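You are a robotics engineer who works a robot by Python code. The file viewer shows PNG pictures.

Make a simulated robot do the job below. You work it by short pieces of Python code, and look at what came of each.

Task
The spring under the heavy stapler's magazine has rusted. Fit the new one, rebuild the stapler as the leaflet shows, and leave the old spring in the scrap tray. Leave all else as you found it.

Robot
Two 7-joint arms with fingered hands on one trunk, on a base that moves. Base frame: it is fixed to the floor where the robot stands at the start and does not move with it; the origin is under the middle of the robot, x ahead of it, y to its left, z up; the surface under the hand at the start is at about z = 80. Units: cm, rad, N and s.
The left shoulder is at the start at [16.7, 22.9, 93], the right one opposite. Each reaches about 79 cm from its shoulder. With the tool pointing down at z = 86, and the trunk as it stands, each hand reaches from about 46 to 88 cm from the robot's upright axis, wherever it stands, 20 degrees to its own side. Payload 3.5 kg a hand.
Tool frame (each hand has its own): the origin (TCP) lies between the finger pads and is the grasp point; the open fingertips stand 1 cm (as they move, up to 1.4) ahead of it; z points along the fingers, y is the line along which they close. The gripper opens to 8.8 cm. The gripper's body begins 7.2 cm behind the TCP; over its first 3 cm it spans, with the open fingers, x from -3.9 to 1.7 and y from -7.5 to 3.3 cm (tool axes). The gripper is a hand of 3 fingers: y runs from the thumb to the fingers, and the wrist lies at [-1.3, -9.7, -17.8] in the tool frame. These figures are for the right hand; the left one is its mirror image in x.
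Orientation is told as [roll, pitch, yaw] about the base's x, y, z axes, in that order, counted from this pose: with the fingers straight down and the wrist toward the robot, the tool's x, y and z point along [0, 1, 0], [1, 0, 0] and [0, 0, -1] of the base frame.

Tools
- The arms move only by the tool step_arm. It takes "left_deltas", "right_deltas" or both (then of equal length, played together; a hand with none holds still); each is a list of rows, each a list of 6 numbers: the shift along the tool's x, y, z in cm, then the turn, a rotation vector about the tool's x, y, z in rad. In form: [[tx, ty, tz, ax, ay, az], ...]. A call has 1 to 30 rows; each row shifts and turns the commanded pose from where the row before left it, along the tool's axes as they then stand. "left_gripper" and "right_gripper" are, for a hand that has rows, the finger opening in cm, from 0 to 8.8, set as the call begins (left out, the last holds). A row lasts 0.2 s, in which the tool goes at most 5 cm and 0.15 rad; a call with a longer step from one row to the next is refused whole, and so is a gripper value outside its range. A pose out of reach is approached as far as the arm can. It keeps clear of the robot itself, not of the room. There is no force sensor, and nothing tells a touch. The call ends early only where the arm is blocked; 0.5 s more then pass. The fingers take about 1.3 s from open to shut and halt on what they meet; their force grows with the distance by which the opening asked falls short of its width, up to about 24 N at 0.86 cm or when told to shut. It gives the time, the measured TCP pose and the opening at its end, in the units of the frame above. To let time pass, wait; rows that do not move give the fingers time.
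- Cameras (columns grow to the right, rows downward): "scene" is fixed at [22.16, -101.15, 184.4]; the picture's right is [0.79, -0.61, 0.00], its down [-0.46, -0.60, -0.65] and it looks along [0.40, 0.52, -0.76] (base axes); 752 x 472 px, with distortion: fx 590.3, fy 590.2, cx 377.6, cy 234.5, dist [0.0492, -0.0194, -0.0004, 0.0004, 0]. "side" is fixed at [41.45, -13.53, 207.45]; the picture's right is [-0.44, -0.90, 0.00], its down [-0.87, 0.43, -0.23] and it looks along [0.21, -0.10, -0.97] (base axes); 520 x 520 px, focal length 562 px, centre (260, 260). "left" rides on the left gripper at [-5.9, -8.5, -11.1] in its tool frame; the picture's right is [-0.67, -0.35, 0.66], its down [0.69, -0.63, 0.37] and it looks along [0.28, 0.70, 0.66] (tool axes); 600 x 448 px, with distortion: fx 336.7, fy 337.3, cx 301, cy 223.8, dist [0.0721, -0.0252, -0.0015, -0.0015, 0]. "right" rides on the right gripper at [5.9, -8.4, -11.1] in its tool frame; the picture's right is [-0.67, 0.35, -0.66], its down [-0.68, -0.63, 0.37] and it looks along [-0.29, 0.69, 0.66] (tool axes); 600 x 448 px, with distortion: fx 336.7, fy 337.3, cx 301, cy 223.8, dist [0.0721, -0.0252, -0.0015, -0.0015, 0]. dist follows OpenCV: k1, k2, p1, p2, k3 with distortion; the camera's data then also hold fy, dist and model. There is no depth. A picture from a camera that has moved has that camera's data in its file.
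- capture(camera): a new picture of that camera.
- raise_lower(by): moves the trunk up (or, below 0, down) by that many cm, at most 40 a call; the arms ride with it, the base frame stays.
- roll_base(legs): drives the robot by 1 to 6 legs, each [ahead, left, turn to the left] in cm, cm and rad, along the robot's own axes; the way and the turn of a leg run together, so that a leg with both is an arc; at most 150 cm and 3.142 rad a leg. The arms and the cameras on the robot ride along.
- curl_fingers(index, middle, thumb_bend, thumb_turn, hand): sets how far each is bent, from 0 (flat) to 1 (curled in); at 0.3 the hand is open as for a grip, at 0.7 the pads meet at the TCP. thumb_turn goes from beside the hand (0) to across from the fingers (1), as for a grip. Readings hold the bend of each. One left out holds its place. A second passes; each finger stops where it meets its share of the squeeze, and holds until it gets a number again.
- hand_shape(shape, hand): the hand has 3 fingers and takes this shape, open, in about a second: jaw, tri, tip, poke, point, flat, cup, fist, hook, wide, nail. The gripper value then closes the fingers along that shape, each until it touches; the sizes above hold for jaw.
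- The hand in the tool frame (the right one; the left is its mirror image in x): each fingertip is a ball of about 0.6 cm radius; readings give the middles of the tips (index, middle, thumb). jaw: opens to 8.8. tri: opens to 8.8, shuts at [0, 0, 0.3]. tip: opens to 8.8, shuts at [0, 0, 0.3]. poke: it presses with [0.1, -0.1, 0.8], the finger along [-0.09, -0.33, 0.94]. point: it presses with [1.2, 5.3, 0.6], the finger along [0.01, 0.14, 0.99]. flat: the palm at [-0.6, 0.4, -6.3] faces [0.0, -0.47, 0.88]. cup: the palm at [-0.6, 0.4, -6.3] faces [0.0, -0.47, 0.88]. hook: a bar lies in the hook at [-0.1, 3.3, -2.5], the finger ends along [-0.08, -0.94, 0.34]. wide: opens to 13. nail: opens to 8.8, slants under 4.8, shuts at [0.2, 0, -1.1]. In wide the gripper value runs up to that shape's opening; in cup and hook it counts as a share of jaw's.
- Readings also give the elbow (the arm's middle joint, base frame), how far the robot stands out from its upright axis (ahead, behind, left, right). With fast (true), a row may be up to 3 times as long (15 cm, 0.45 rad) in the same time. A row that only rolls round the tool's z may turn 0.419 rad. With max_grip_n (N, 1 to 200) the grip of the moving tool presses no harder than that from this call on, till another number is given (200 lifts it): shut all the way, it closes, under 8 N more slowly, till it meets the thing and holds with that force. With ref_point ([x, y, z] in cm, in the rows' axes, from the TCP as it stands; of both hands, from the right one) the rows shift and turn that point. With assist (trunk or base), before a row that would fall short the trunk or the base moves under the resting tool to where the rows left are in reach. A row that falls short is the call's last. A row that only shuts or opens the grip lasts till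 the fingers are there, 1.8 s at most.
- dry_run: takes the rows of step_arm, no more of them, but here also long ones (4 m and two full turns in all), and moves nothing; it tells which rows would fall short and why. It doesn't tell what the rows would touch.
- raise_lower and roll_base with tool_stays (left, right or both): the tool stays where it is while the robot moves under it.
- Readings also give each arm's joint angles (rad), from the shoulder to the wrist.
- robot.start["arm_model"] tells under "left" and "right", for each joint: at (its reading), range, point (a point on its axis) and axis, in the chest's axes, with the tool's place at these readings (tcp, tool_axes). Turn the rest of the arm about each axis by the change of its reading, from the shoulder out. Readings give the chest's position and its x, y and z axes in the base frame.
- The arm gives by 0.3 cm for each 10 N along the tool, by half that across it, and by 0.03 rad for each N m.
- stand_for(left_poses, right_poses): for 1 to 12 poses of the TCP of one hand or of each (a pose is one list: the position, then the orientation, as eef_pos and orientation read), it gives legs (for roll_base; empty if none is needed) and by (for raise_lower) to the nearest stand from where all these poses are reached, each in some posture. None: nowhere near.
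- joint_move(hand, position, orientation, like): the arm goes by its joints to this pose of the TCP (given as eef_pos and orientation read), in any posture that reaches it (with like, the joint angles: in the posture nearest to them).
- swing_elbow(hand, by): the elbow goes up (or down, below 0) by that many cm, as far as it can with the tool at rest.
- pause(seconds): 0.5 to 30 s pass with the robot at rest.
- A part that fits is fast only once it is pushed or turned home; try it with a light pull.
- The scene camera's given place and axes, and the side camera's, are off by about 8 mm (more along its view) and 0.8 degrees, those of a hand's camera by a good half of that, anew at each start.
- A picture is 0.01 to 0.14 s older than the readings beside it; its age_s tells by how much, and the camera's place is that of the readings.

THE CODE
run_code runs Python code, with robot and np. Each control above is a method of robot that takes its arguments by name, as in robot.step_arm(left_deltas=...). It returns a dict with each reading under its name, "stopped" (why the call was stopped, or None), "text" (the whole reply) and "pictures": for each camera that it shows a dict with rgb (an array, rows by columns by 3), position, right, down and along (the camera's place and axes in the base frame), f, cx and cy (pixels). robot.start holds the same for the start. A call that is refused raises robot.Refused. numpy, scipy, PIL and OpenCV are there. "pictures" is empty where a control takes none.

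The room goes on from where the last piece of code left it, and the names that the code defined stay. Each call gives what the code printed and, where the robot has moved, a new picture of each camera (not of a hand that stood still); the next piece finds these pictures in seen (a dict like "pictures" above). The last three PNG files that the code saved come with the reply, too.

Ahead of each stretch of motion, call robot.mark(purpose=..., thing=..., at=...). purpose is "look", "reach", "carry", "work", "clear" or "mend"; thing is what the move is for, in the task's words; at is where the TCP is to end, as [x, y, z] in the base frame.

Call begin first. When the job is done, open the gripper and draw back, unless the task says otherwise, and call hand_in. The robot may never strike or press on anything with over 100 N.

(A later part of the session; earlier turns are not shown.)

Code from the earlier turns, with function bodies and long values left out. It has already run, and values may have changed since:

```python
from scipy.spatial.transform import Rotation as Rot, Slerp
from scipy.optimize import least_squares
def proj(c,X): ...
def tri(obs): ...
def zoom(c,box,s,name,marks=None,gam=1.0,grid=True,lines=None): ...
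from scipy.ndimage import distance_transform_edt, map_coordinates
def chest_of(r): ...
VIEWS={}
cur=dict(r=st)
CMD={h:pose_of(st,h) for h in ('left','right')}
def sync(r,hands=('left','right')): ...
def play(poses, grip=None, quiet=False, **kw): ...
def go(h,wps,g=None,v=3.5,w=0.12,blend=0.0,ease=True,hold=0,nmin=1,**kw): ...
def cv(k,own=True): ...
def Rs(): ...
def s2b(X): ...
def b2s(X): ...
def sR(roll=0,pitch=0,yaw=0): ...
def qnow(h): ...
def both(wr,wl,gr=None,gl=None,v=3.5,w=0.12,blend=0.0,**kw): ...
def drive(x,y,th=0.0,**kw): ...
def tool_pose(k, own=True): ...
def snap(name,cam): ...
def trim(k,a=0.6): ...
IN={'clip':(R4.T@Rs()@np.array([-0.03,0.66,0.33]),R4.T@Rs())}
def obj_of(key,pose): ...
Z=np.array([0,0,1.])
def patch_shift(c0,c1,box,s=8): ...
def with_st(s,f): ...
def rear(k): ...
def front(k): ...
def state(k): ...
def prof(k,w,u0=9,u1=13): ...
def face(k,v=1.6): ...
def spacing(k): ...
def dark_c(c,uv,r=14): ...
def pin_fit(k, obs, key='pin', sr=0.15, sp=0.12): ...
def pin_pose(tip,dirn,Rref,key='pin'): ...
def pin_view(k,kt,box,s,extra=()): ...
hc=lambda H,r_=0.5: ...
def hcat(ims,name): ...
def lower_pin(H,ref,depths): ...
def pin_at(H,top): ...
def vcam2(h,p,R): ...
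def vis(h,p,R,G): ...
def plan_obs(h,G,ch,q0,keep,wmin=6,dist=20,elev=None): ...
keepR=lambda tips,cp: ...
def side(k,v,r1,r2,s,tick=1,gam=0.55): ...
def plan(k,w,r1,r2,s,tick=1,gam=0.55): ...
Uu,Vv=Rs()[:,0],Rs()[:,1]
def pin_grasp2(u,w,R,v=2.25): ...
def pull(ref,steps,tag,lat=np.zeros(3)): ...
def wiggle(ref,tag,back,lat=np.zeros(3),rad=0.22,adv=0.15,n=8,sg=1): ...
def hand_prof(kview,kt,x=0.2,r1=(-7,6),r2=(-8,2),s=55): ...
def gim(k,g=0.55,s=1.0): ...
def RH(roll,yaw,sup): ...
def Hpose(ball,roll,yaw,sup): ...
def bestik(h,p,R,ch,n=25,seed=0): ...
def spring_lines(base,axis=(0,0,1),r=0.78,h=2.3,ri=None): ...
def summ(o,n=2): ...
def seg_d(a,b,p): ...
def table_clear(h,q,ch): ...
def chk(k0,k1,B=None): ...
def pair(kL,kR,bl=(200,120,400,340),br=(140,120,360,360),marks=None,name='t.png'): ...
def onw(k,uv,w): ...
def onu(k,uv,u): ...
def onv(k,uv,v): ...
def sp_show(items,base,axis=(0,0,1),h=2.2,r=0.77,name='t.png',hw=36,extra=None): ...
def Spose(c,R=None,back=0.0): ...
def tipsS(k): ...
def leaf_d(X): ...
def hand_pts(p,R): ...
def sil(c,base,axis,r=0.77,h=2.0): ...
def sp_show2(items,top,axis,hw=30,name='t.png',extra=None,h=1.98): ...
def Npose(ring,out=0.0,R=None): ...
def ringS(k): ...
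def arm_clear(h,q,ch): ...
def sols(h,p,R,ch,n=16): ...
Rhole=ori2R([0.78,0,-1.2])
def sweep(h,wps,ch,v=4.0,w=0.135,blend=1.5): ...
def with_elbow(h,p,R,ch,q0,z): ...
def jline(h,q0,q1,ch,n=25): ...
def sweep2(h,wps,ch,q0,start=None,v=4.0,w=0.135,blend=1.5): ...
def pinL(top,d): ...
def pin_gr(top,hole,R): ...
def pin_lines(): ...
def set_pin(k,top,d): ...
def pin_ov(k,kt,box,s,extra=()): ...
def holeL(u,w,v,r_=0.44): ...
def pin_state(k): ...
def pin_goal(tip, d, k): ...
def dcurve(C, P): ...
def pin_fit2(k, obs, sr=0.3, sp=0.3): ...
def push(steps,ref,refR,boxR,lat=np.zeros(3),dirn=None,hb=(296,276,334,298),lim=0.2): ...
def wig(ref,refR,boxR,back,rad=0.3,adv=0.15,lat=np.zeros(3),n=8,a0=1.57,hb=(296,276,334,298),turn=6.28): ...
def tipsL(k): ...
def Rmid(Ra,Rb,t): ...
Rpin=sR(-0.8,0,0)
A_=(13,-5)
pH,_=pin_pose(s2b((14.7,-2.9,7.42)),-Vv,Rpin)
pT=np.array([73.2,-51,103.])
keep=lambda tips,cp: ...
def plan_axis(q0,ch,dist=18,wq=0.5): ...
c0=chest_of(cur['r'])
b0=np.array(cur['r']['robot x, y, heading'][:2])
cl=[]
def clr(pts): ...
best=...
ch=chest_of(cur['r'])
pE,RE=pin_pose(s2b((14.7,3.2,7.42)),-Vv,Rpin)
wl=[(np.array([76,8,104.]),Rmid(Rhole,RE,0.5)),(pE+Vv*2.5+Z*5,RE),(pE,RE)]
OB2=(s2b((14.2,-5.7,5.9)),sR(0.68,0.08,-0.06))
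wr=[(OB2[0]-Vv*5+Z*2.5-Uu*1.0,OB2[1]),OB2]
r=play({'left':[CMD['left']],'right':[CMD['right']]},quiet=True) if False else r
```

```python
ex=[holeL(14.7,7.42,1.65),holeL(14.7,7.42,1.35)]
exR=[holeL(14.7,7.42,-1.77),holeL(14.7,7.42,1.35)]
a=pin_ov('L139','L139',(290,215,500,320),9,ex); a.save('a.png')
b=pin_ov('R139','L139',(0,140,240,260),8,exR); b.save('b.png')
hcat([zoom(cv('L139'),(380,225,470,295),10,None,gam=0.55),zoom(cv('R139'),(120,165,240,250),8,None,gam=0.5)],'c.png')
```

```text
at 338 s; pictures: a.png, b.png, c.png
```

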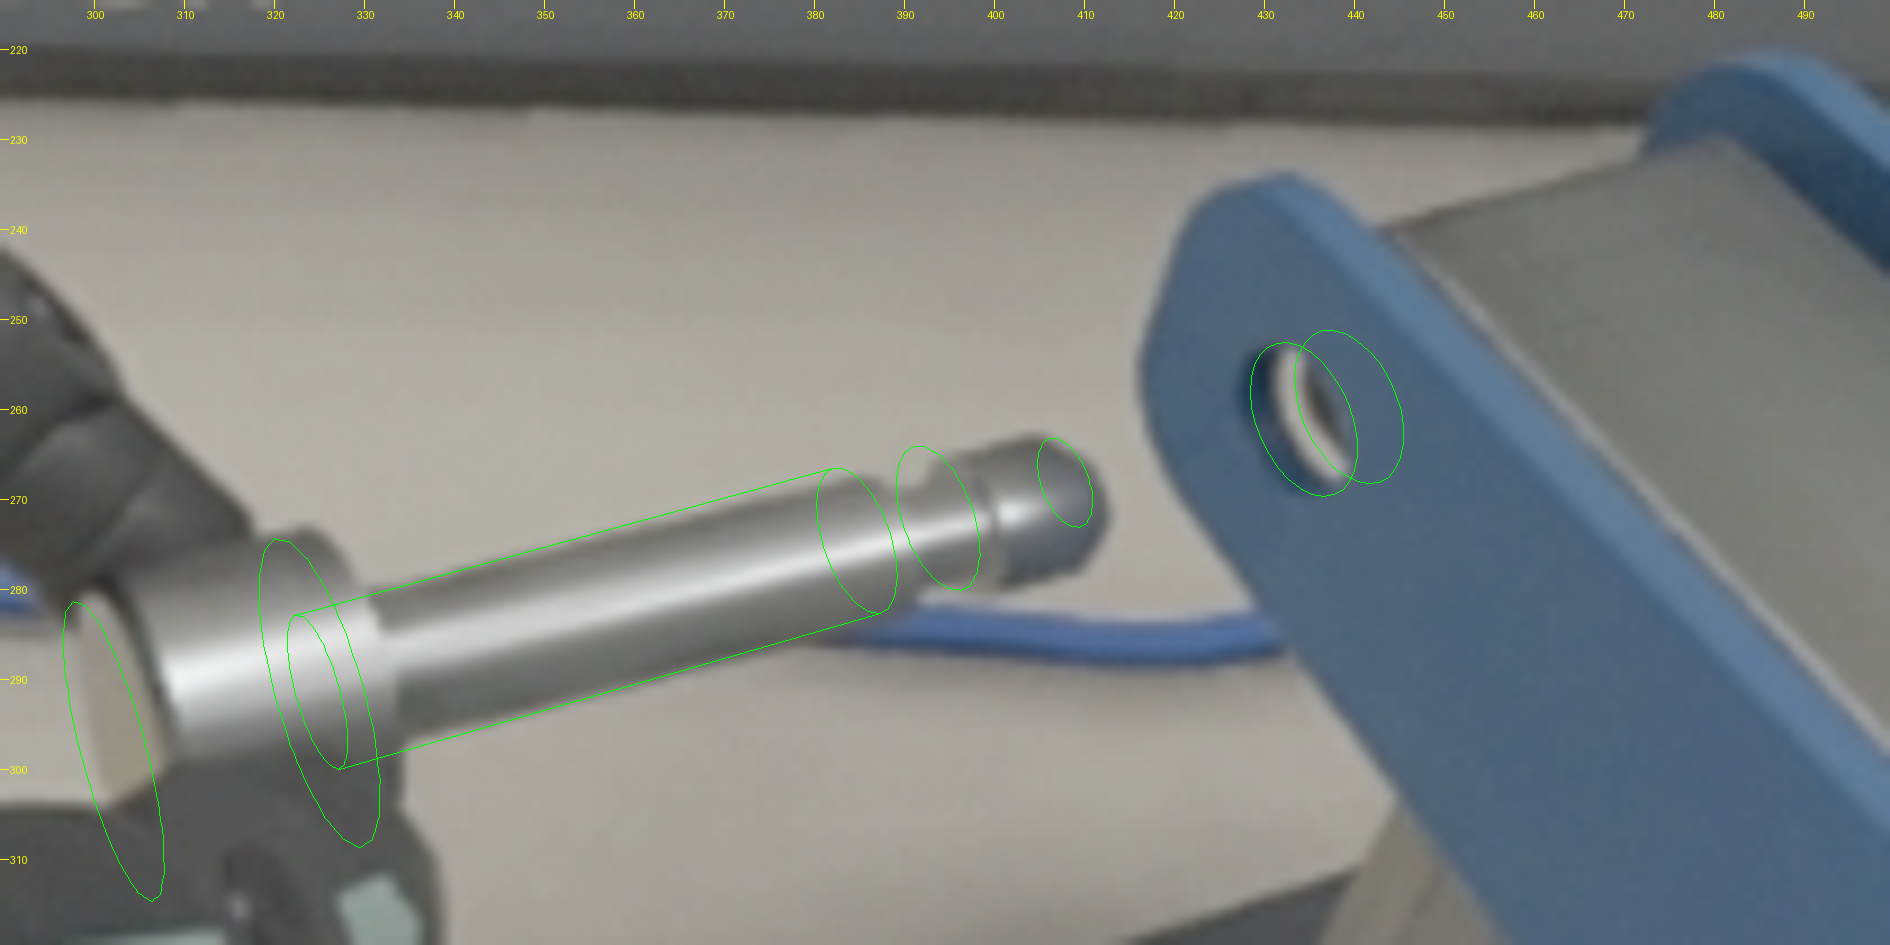

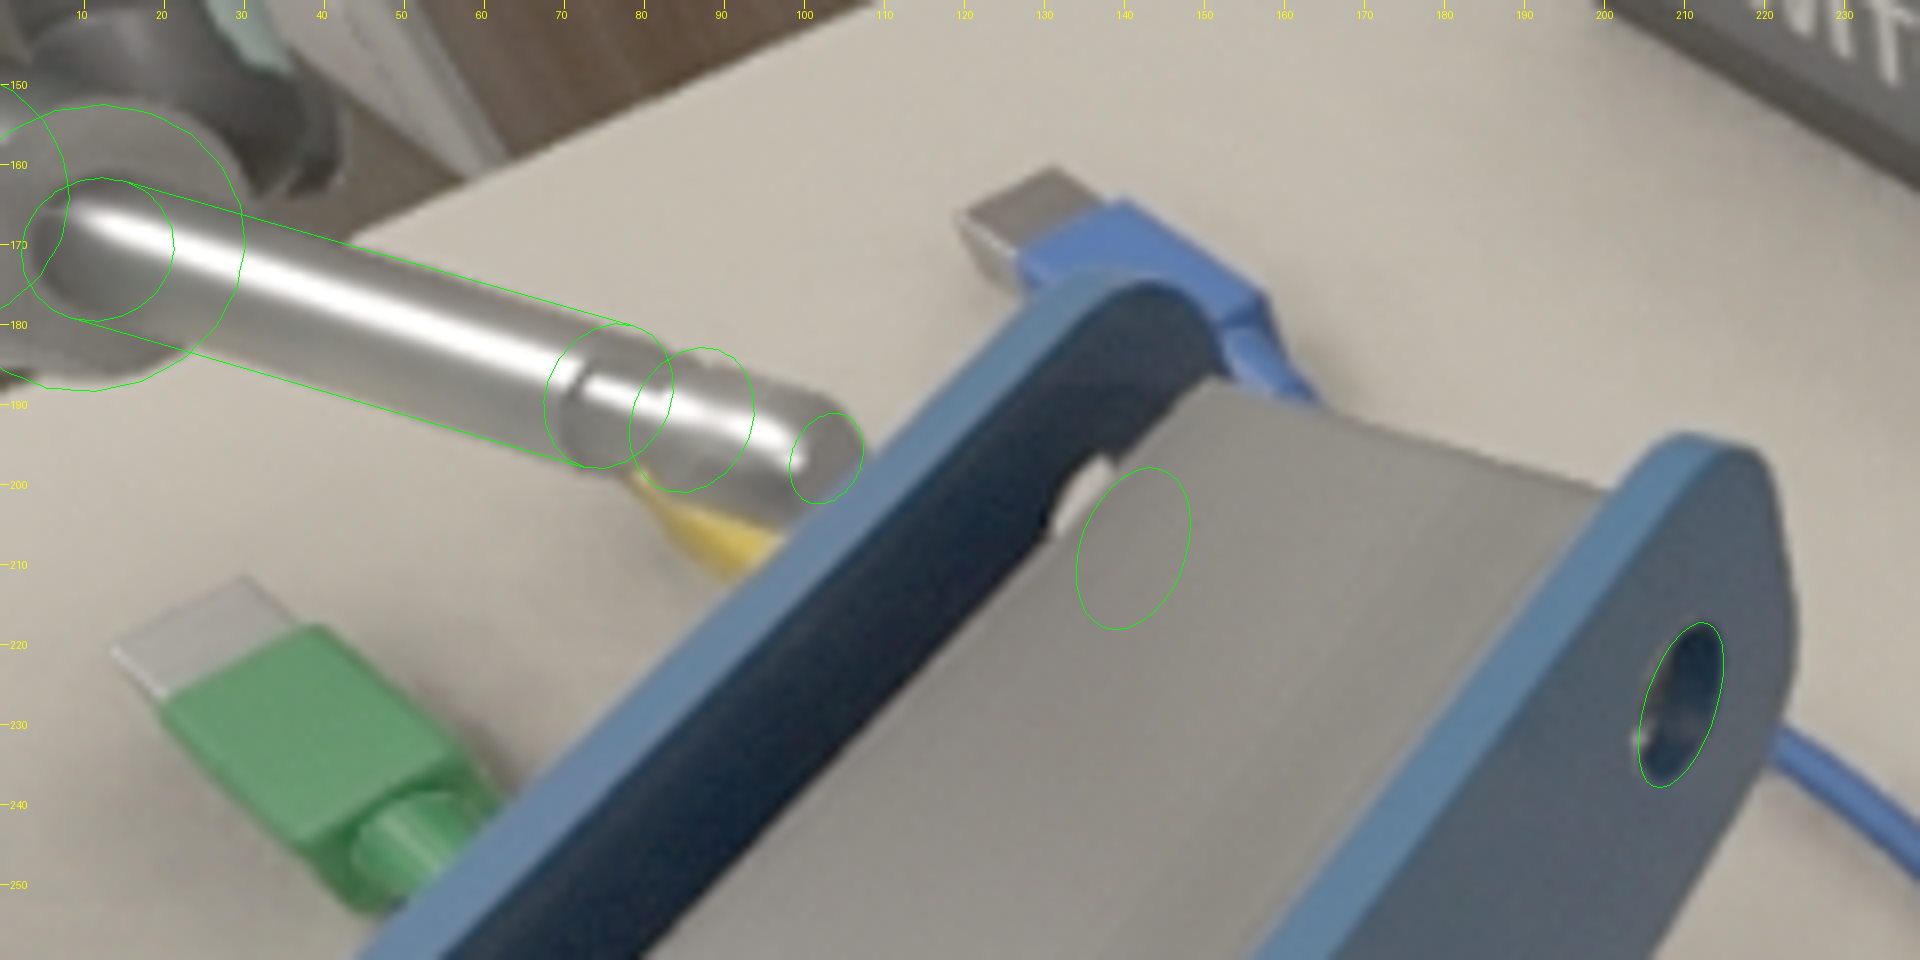

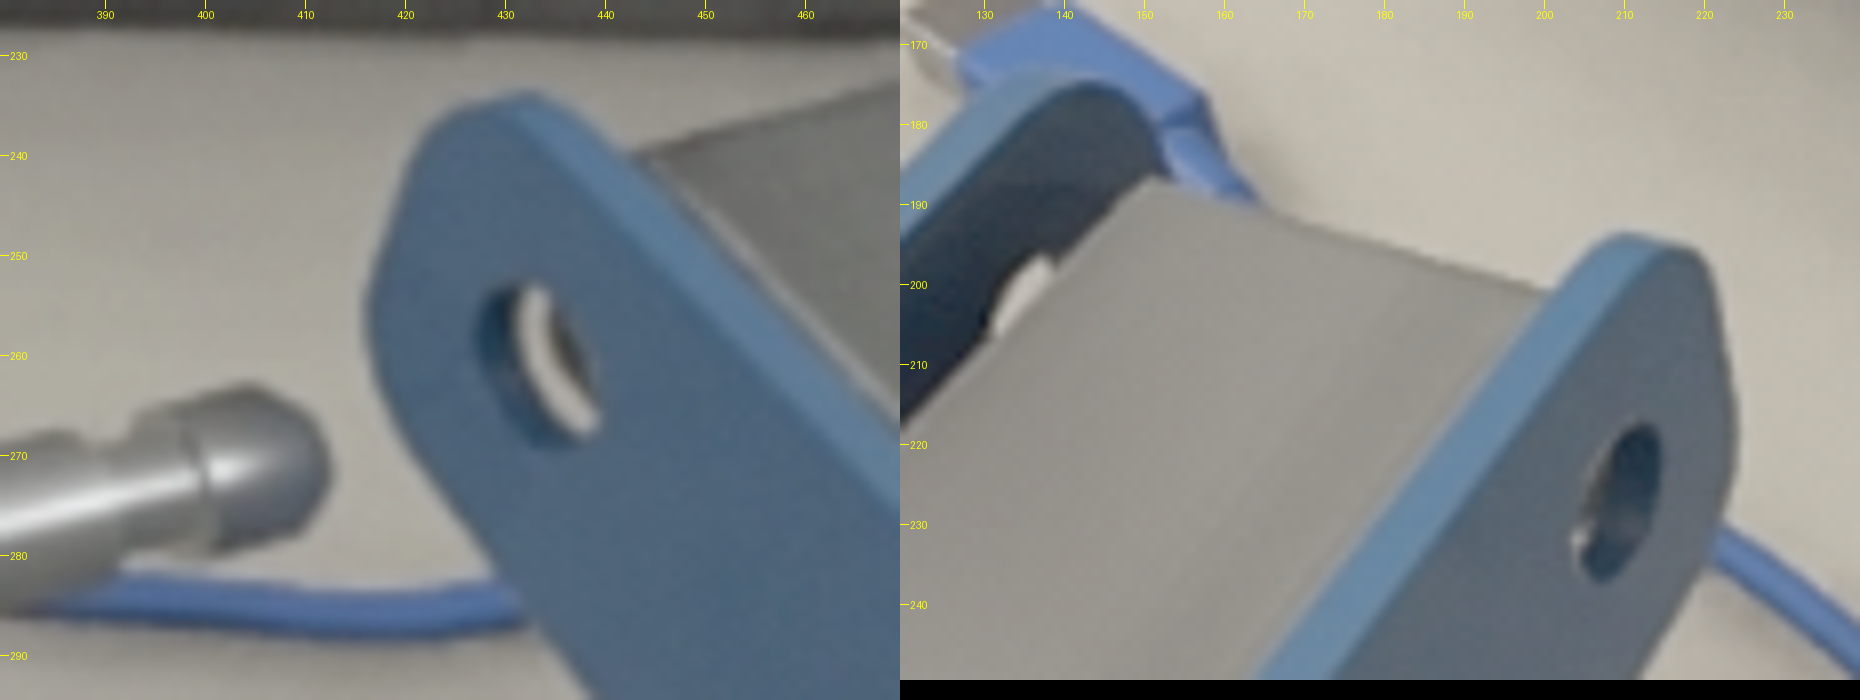

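```python
X=tri([(cv('L139'),(443.5,239.5)),(cv('R139'),(150.5,186.5))]); print(b2s(X) if not isinstance(X,tuple) else (b2s(X[0]),X[1:]))
print(onw('L139',(443.5,239.5),8.15),onw('R139',(150.5,186.5),8.15),onw('L139',(481,229.5),8.15),onw('R139',(201,201),8.15))
for k in VIEWS:
    if k[0] in 'LR':
        try:
            c=cv(k); P_=s2b((15.3,0,8)); dv=P_-c['position']; uv=proj(c,[P_])[0]
            if dv@c['along']>0 and np.linalg.norm(dv)<24 and 0<uv[0]<600 and 0<uv[1]<448: print(k,VIEWS[k]['reading']['clock'],b2s(c['position']).round(0),uv.round(0),end=' | ')
        except Exception as e: pass
```

```text
(array([15.23 ,  1.011,  8.286]), ([[-0.1, -0.5], [-0.1, 0.4]],))
[15.302  0.901  8.15 ] [15.367  1.137  8.15 ] [15.316 -1.421  8.15 ] [15.34  -1.165  8.15 ]
R2 17.8 [ 7. -3. 25.] [190. 282.] | L2 17.8 [ 5. 12. 23.] [445. 233.] | R3 19.3 [ 6. -2. 21.] [233. 246.] | L3 19.3 [ 5. 12. 23.] [445. 232.] | R4 20.8 [ 6. -2. 21.] [233. 247.] | L4 20.8 [ 5. 12. 23.] [445. 232.] | R5 22.3 [ 6. -2. 22.] [231. 257.] | L5 22.3 [ 5. 12. 23.] [445. 232.] | R6 23.6 [ 6. -2. 24.] [221. 280.] | L6 23.6 [ 5. 12. 23.] [445. 232.] | L22 64.4 [ 6.  8. 21.] [376. 268.] | L23 67.3 [ 6.  6. 20.] [339. 265.] | L24 68.5 [ 6.  7. 20.] [351. 263.] | L25 70.3 [ 6. 10. 20.] [414. 243.] | L26 71.4 [ 6. 10. 20.] [413. 246.] | L27 72.0 [ 7. 10. 20.] [414. 248.] | L28_0 72.8 [ 7. 10. 20.] [414. 248.] | L28_1 73.6 [ 7. 10. 20.] [414. 247.] | L28_2 74.3 [ 6. 11. 20.] [420. 245.] | L29 75.6 [ 7. 10. 20.] [414. 249.] | L30 76.5 [ 6. 10. 20.] [415. 248.] | L31 77.7 [ 7. 10. 20.] [410. 251.] | L32 78.3 [ 7. 10. 20.] [407. 252.] | L33 79.7 [ 7. 10. 20.] [409. 261.] | L34 80.9 [ 7. 10. 20.] [419. 255.] | L35 81.8 [ 7. 10. 20.] [416. 254.] | L36 82.6 [ 7. 10. 20.] [414. 251.] | L37 84.5 [ 6. 10. 20.] [415.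 244.] | L38 85.5 [ 6. 11. 20.] [423. 242.] | L39 86.8 [ 6. 12. 20.] [441. 236.] | L78 196.7 [ 7. 18. 17.] [348. 127.] | R78 196.7 [  1. -16.  15.] [263. 149.] | L79 197.7 [ 7. 18. 17.] [348. 127.] | L80 199.4 [ 6. 14. 15.] [357.  60.] | R80 199.4 [  1. -16.  15.] [265. 148.] | L81 200.8 [ 5. 12. 14.] [330.  39.] | R81 200.8 [  1. -16.  15.] [265. 148.] | L82 202.5 [ 5. 12. 15.] [319.  54.] | R82 202.5 [  1. -16.  15.] [265. 148.] | L83 204.3 [ 5. 12. 17.] [304.  79.] | R83 204.3 [  1. -16.  15.] [265. 148.] | L84 205.7 [ 5. 12. 17.] [292.  90.] | R84 205.7 [  1. -16.  15.] [264. 148.] | L85 207.4 [ 5. 12. 17.] [291.  90.] | R85 207.4 [  0. -11.  12.] [313.  80.] | L86 208.9 [ 5. 12. 17.] [291.  90.] | R86 208.9 [-0. -9. 11.] [355.  58.] | L87 210.5 [ 5. 12. 17.] [291.  90.] | R87 210.5 [-0. -9. 11.] [355.  58.] | L88 211.1 [ 5. 12. 17.] [291.  90.] | R88 211.1 [-0. -9. 12.] [357.  73.] | L89 213.0 [ 5. 12. 17.] [291.  90.] | R89 213.0 [ -0. -10.  12.] [348.  87.] | L90 214.9 [ 5. 12. 17.] [291.  90.] | R90 214.9 [  1. -14.  13.] [275. 111.] | L91 222.8 [ 5. 12. 17.] [290.  89.] | L93 230.6 [ 5. 12. 17.] [292.  91.] | L94 232.5 [ 5. 12. 17.] [292.  91.] | L95 233.8 [ 5. 12. 17.] [292.  91.] | L96 235.1 [ 5. 12. 17.] [292.  90.] | L97 239.6 [ 5. 12. 17.] [293.  91.] | R97 239.6 [  1. -12.  12.] [304.  94.] | L98 241.5 [ 5. 12. 17.] [293.  91.] | R98 241.5 [ -0. -10.  12.] [342.  85.] | L99 243.0 [ 5. 12. 17.] [292.  89.] | R99 243.0 [-0. -9. 12.] [363.  82.] | L100 244.7 [ 5. 12. 17.] [292.  89.] | R100 244.7 [-0. -9. 12.] [359.  68.] | L101 246.0 [ 5. 12. 17.] [293.  90.] | R101 246.0 [-0. -9. 11.] [359.  51.] | L102 249.8 [ 5. 12. 17.] [293.  90.] | R102 249.8 [  1. -15.  14.] [271. 137.] | L103 251.5 [ 5. 12. 16.] [312.  72.] | R103 251.5 [  1. -15.  14.] [272. 138.] |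 L104 253.2 [ 5. 12. 15.] [325.  47.] | R104 253.2 [  1. -15.  14.] [272. 138.] | L105 254.5 [ 5. 12. 14.] [333.  39.] | R105 254.5 [  1. -15.  14.] [272. 137.] | L139 337.9 [ 6. 12. 20.] [457. 238.] | R139 337.9 [ 7. -7. 18.] [175. 197.] |
at 338 s; pictures: none, as the robot has not moved
```

```python
ims=[plan(k,8.2,(12,17.5),(-3.5,3.5),110) for k in ('R3','R139','L25','L139')]
print(type(ims[0]))
hcat(ims[:2],'a.png'); hcat(ims[2:],'b.png')
hcat([zoom(cv('L39'),(390,205,490,285),9,None,gam=0.55),zoom(cv('L139'),(405,210,505,290),9,None,gam=0.55)],'c.png')
```

```text
<class 'PIL.Image.Image'>
at 338 s; pictures: a.png, b.png, c.png
```

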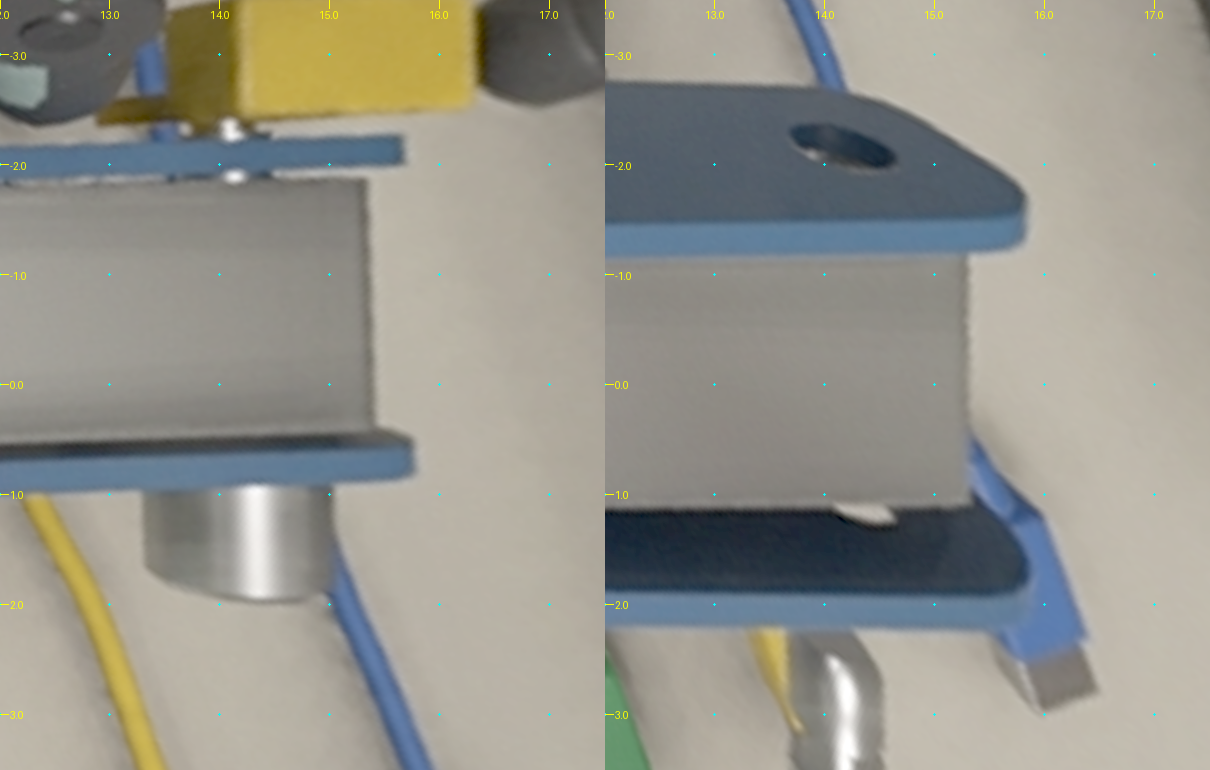

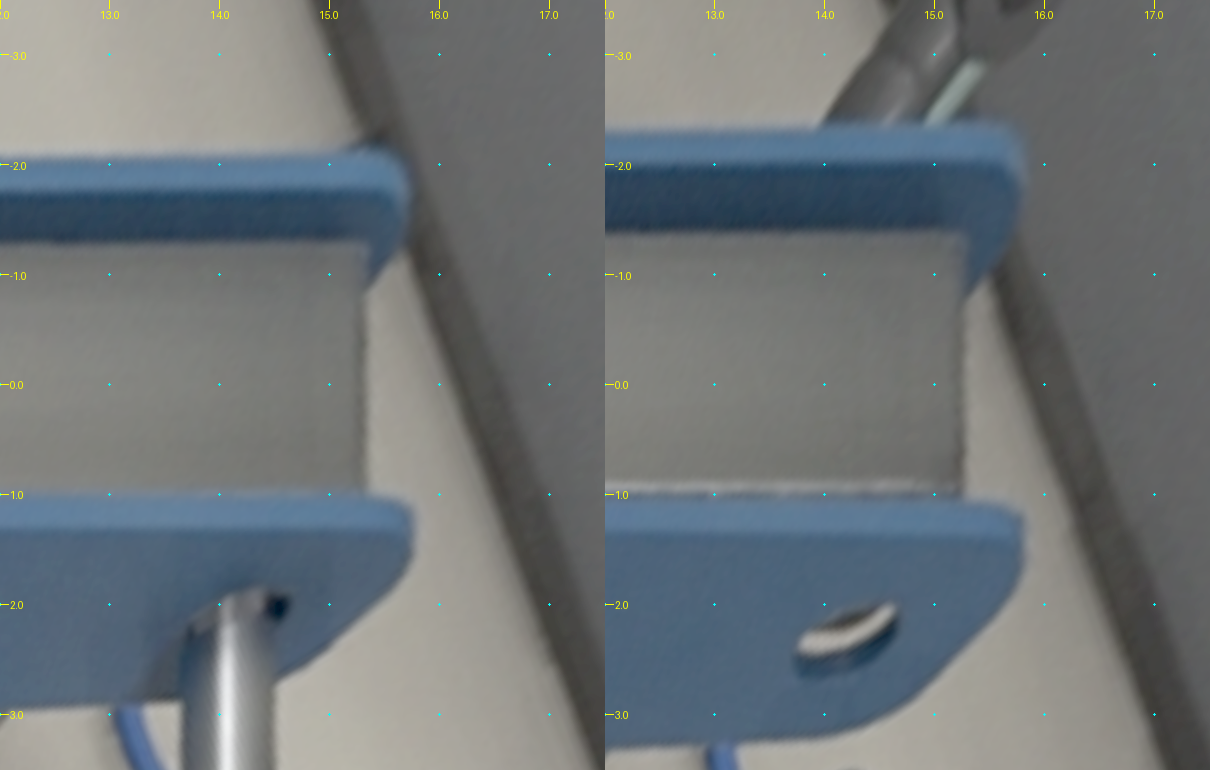

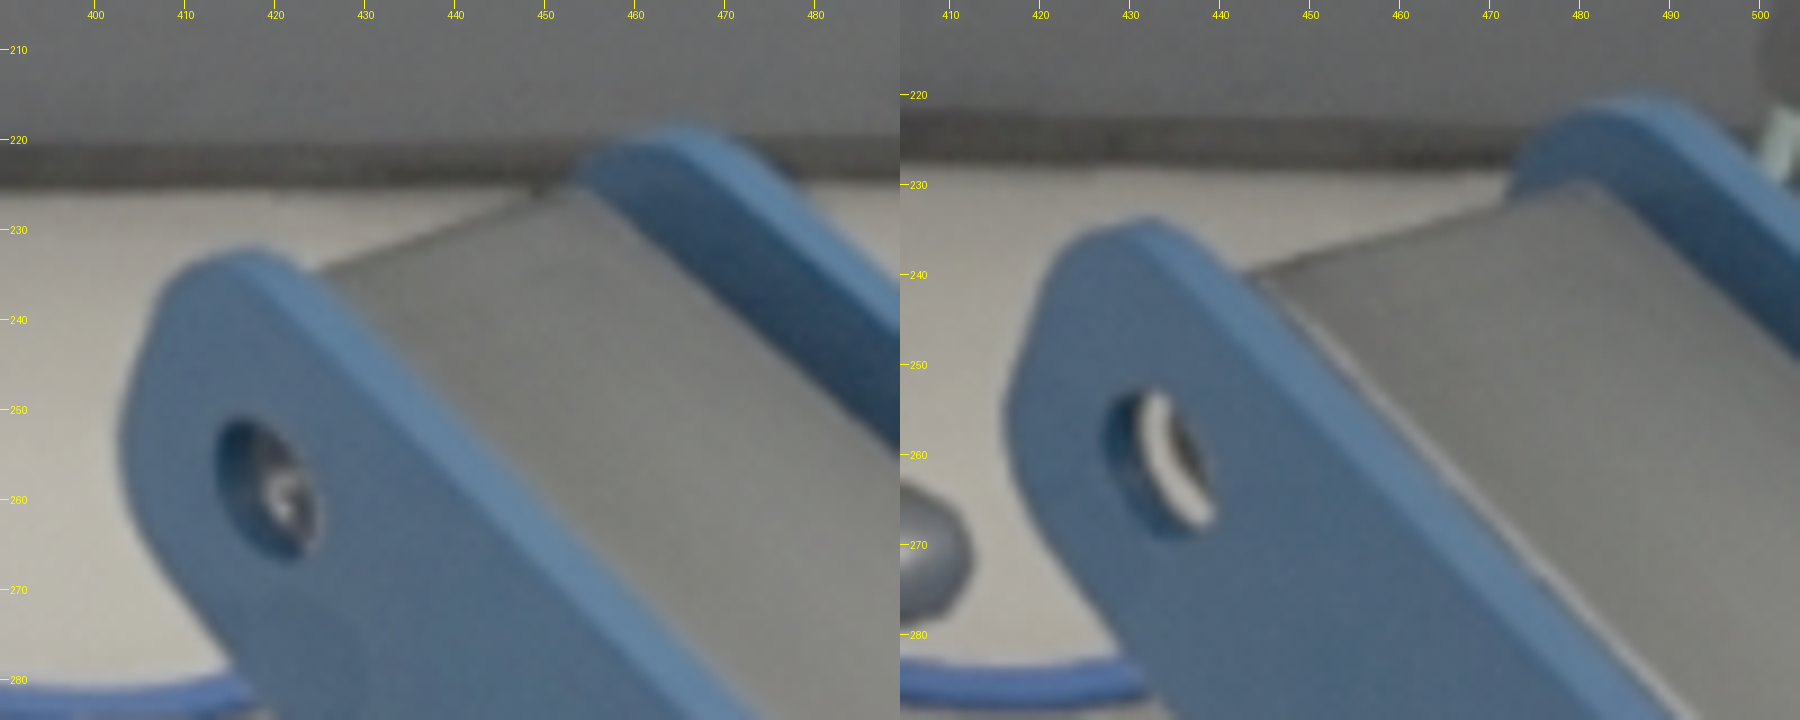

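```python
from scipy.ndimage import gaussian_filter
def shaft_edges(k,kt,z0,z1,n=8,rng=3.0):
    c=cv(k); po,Ro=obj_of('pin',tool_pose(kt)); g=gaussian_filter(c['rgb'].astype(float),(0.6,0.6,0)); out=[]
    for l in sil(c,po+Ro[:,2]*z0,Ro[:,2],0.4,z1-z0):
        uv=proj(c,l); a,b=uv[0],uv[-1]; t=(b-a)/np.linalg.norm(b-a); nn=np.array([-t[1],t[0]]); offs=[]
        for f in np.linspace(0.05,0.95,n):
            m=a+(b-a)*f; s_=np.arange(-rng,rng+0.01,0.1)
            pr=np.mean([[map_coordinates(g[:,:,j],[(m+t*e)[1]+nn[1]*s_,(m+t*e)[0]+nn[0]*s_],order=3,prefilter=False) for j in range(3)] for e in (-1.5,-0.5,0.5,1.5)],0)
            gr=np.linalg.norm(np.gradient(pr,axis=1),axis=0); i=gr.argmax(); offs.append(round(s_[i],1))
            if 0<i<len(s_)-1: out.append(m+nn*s_[i])
        print(k,offs)
    return np.array(out)
eL=shaft_edges('L139','L139',0.7,2.7); eR=shaft_edges('R139','L139',1.3,2.9)
IN0=IN['pin']
obs=[('L139','s',None,eL),('R139','s',None,eR),
     ('L139','c',(-1.12,None),[(299.5,280.2),(302.8,283.5),(305.6,290.5),(307.6,297.5),(298.0,284),(298.7,292),(300.3,300)]),
     ('L139','c',(0,0.8),[(323.5,273),(327.5,276.5),(330.5,282),(332.5,288),(334,296),(334.3,302)]),
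     ('R139','c',(0,0.8),[(13,151.7),(22,154.5),(28,160),(30.5,165),(22,184),(14,186.3)]),
     ('R139','c',(4.45,0.25),[(104.5,191),(100,195),(99.5,199),(107.7,194.5)])]
pin_fit2('L139',obs); print(pin_state('L139'),IN['pin'][0])
a=pin_ov('L139','L139',(290,245,450,320),6,ex); b=pin_ov('R139','L139',(0,140,160,220),6,exR); hcat([a,b],'a.png')
```

```text
L139 [np.float64(0.0), np.float64(0.0), np.float64(0.2), np.float64(0.4), np.float64(0.5), np.float64(0.7), np.float64(1.0), np.float64(1.0)]
L139 [np.float64(-0.3), np.float64(-0.1), np.float64(0.0), np.float64(0.2), np.float64(0.4), np.float64(0.5), np.float64(0.8), np.float64(1.2)]
R139 [np.float64(3.0), np.float64(0.0), np.float64(0.0), np.float64(0.1), np.float64(0.4), np.float64(0.5), np.float64(0.6), np.float64(0.8)]
R139 [np.float64(-0.4), np.float64(-0.3), np.float64(-0.2), np.float64(0.0), np.float64(0.2), np.float64(0.3), np.float64(0.4), np.float64(0.6)]
pin fit [-0.007 -0.113  0.096  0.011  0.018  0.034 -0.056  0.003] [ 0.1 -0.   0.1  0.2  0.2  0.2  0.4  0.3 -0.   0.1  0.1  0.2  0.2  0.2  0.4  0.7 -0.1 -0.2 -0.2 -0.  -0.  -0.   0.1 -0.2 -0.2 -0.2 -0.1 -0.  -0.  -0.   0.1
  0.  -0.1  0.  -0.1 -0.1 -0.  -0.2  0.1  0.1 -0.2 -0.1  0.   0.   0.2 -0.1  0.1  0.5 -0.  -1.1  1.8  0.6 -0.5  0.1]
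(array([14.633,  3.068,  7.433]), array([-0.012, -1.   , -0.02 ])) [-0.538 -0.089  0.732]
at 338 s; pictures: a.png
```

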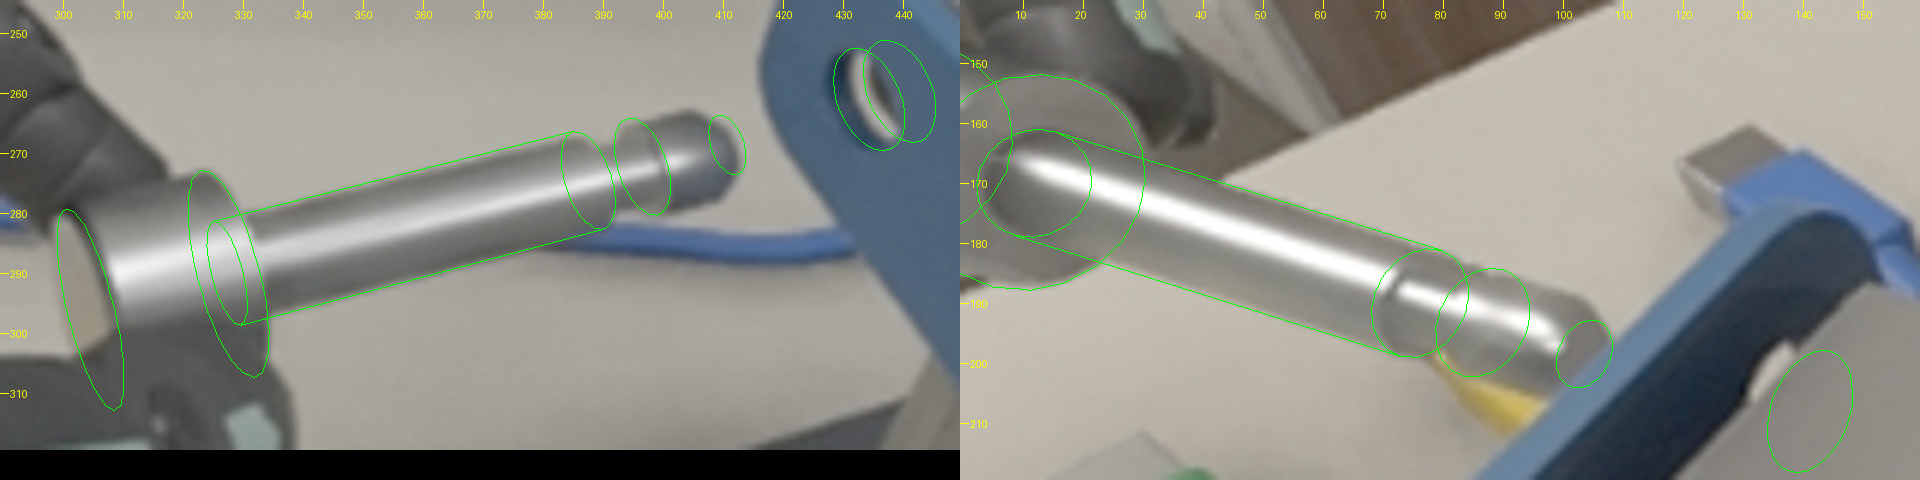

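```python
hcat([zoom(cv('L139'),(420,246,448,276),30,None,gam=0.55),zoom(cv('R139'),(122,188,150,218),30,None,gam=0.45)],'a.png')
zoom(cv('R139'),(195,210,225,245),25,'b.png',gam=0.45)
```

```text
at 338 s; pictures: a.png, b.png
```

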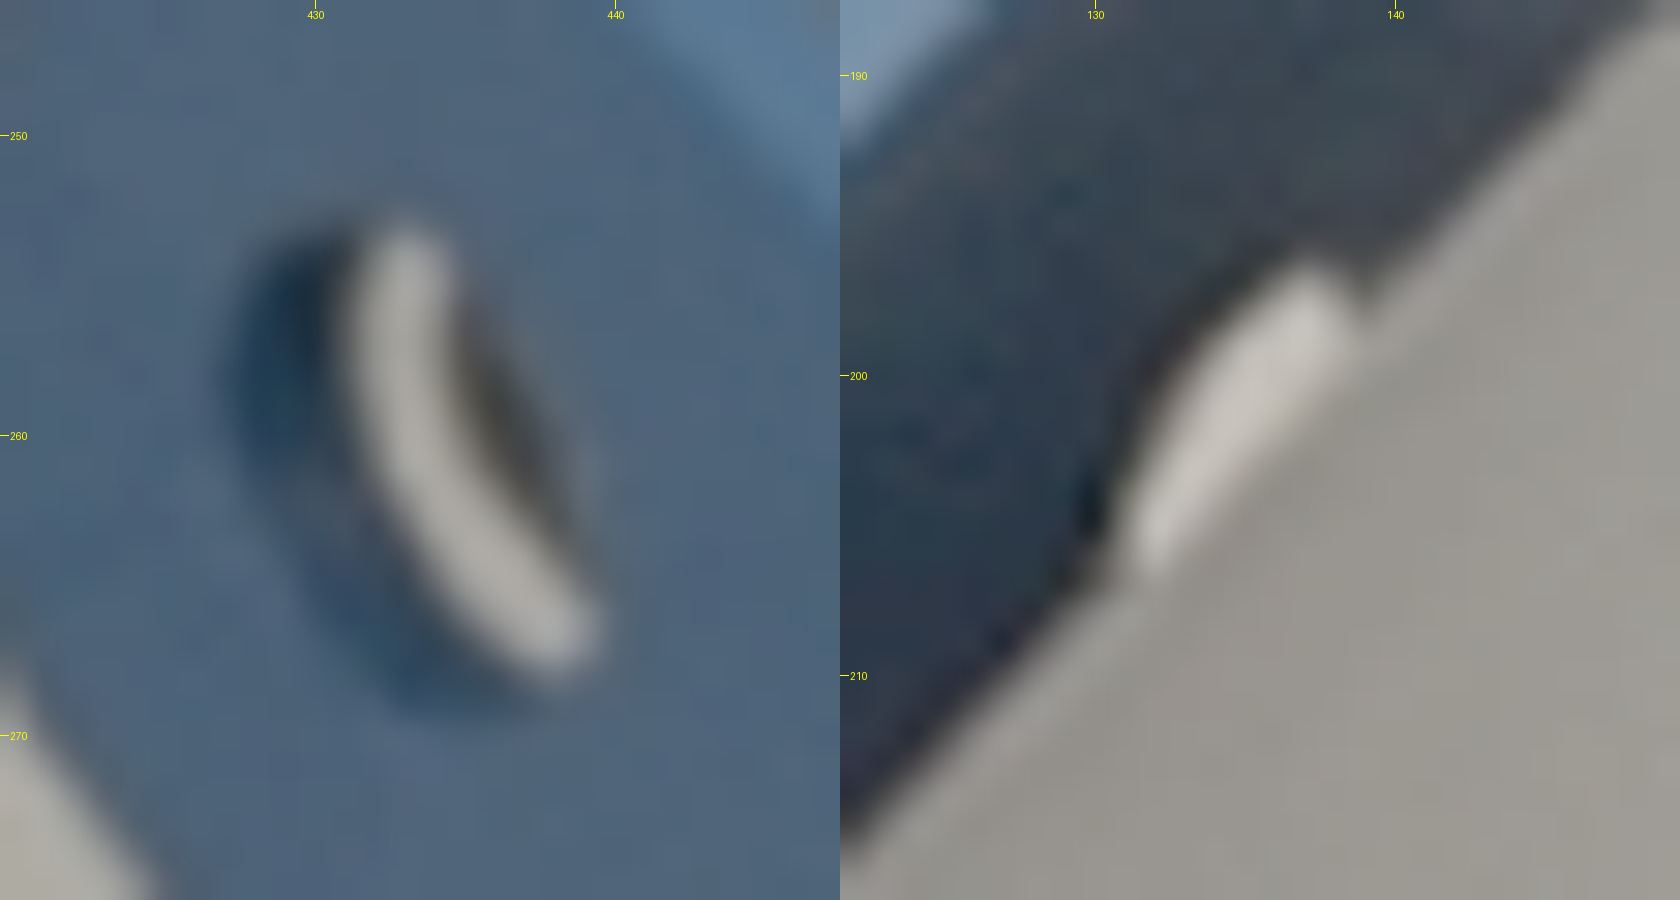

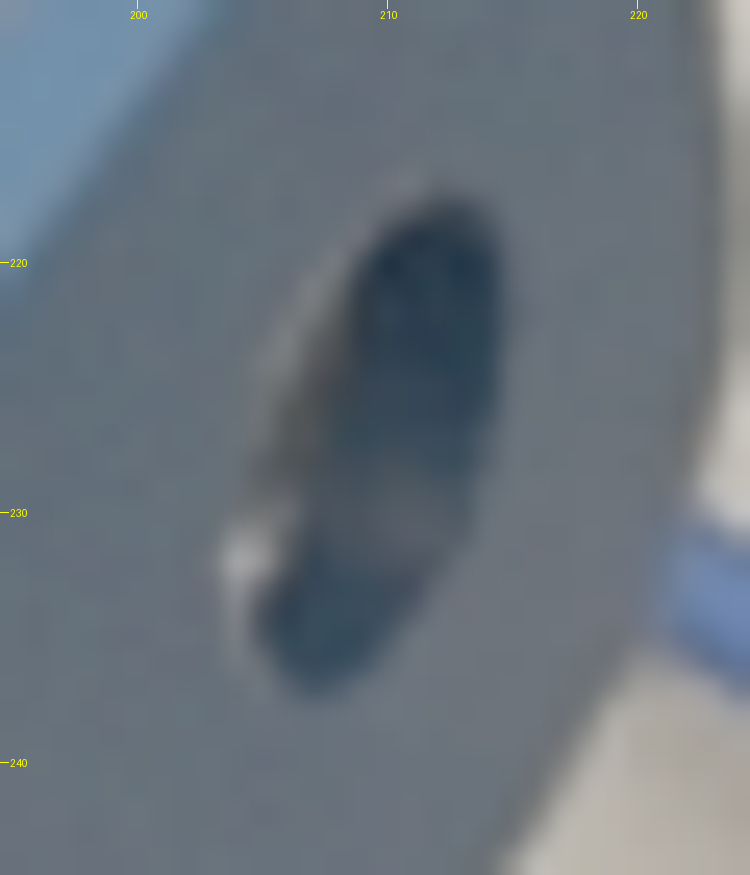

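```python
cL=cv('L139'); cR=cv('R139')
Lo=[(431,252.7),(428.3,254),(426.9,258),(427.5,262),(429.5,266),(432.5,269),(435,269.6),(438.5,268.3),(439.5,266),(439.2,262),(437,256.5),(434.2,253.5)]
Li=[(431.6,253.6),(430.9,257),(431.4,261),(433.2,264.5),(435.5,267.3)]
Ri=[(136.5,196.3),(134.5,197.6),(132.4,200.3),(131,204),(130.8,206)]
Ro_=[(212.3,217.2),(214.3,219),(214.5,224),(213.3,230),(210.5,235),(207.3,237.3),(204,235.5),(203.4,232),(204.8,225),(208,219.8)]
def f(x):
    u,w,vo,th,r_,vr=x
    return np.r_[dcurve(proj(cL,holeL(u,w,vo,r_)),np.array(Lo)),dcurve(proj(cL,holeL(u,w,vo-th,r_)),np.array(Li)),dcurve(proj(cR,holeL(u,w,vo-th,r_)),np.array(Ri)),dcurve(proj(cR,holeL(u,w,vr,r_)),np.array(Ro_))]
s_=least_squares(f,[14.7,7.42,1.7,0.27,0.44,-1.77]); print(s_.x,s_.fun.round(1))
HF=s_.x
print(pin_state('L139'))
```

```text
[14.685  7.461  1.742  0.223  0.453 -1.763] [ 0.3  0.2 -0.2 -0.3 -0.2 -0.1  0.3 -0.  -0.3 -0.1 -0.2 -0.1  0.1  0.1 -0.1  0.  -0.   0.6  0.5  0.2 -0.3 -0.7 -0.6 -0.  -0.   0.3  0.1 -0.3  0.   0.3  0.3
 -0.3]
(array([14.633,  3.068,  7.433]), array([-0.012, -1.   , -0.02 ]))
at 338 s; pictures: none, as the robot has not moved
```

```python
robot.mark(purpose="work", thing="front pin", at=[float(x) for x in pH])
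DR=np.array([0,-1.,0])
g=pin_goal((14.66,1.6,7.47),(-0.005,-1,0),'L139')
g0=(g[0]+Vv*0.55,g[1])
r=go('left',[g0,g],v=0.45,hold=1)
snap('L140','left'); snap('R140','right')
print(pin_state('L140'),(tool_pose('L140')[0]-CMD['left'][0])@Rs())
boxR=(185,185,232,250)
print(patch_shift(VIEWS['L139'],VIEWS['L140'],(296,276,334,298)),patch_shift(VIEWS['R139'],VIEWS['R140'],boxR))
ex=[holeL(HF[0],HF[1],HF[2],0.45)]; exR=[holeL(HF[0],HF[1],HF[2]-0.22,0.45),holeL(HF[0],HF[1],HF[5],0.45)]
a=pin_ov('L140','L140',(290,225,460,320),6,ex); b=pin_ov('R140','L140',(20,140,230,250),4.4,exR); hcat([a,b],'a.png')
hcat([zoom(cv('L140'),(370,235,450,300),11,None,gam=0.55),zoom(cv('R140'),(70,160,160,225),11,None,gam=0.5)],'c.png')
```

```text
left p [80.53 16.01 89.63] o [-0.822  0.005  0.262] gap 1.15 err [ 0.2    0.051 -0.013] [-0.004  0.004 -0.001] q [ 1.534  1.522 -0.689  1.895  1.693 -1.016  1.705]
(array([14.817,  1.604,  7.505]), array([-0.005, -1.   ,  0.006])) [0.181 0.029 0.01 ]
[ 0.12 -0.01  0.98] [ 0.7  -0.2   0.99]
at 339 s; pictures: scene, left, side, a.png, c.png
```

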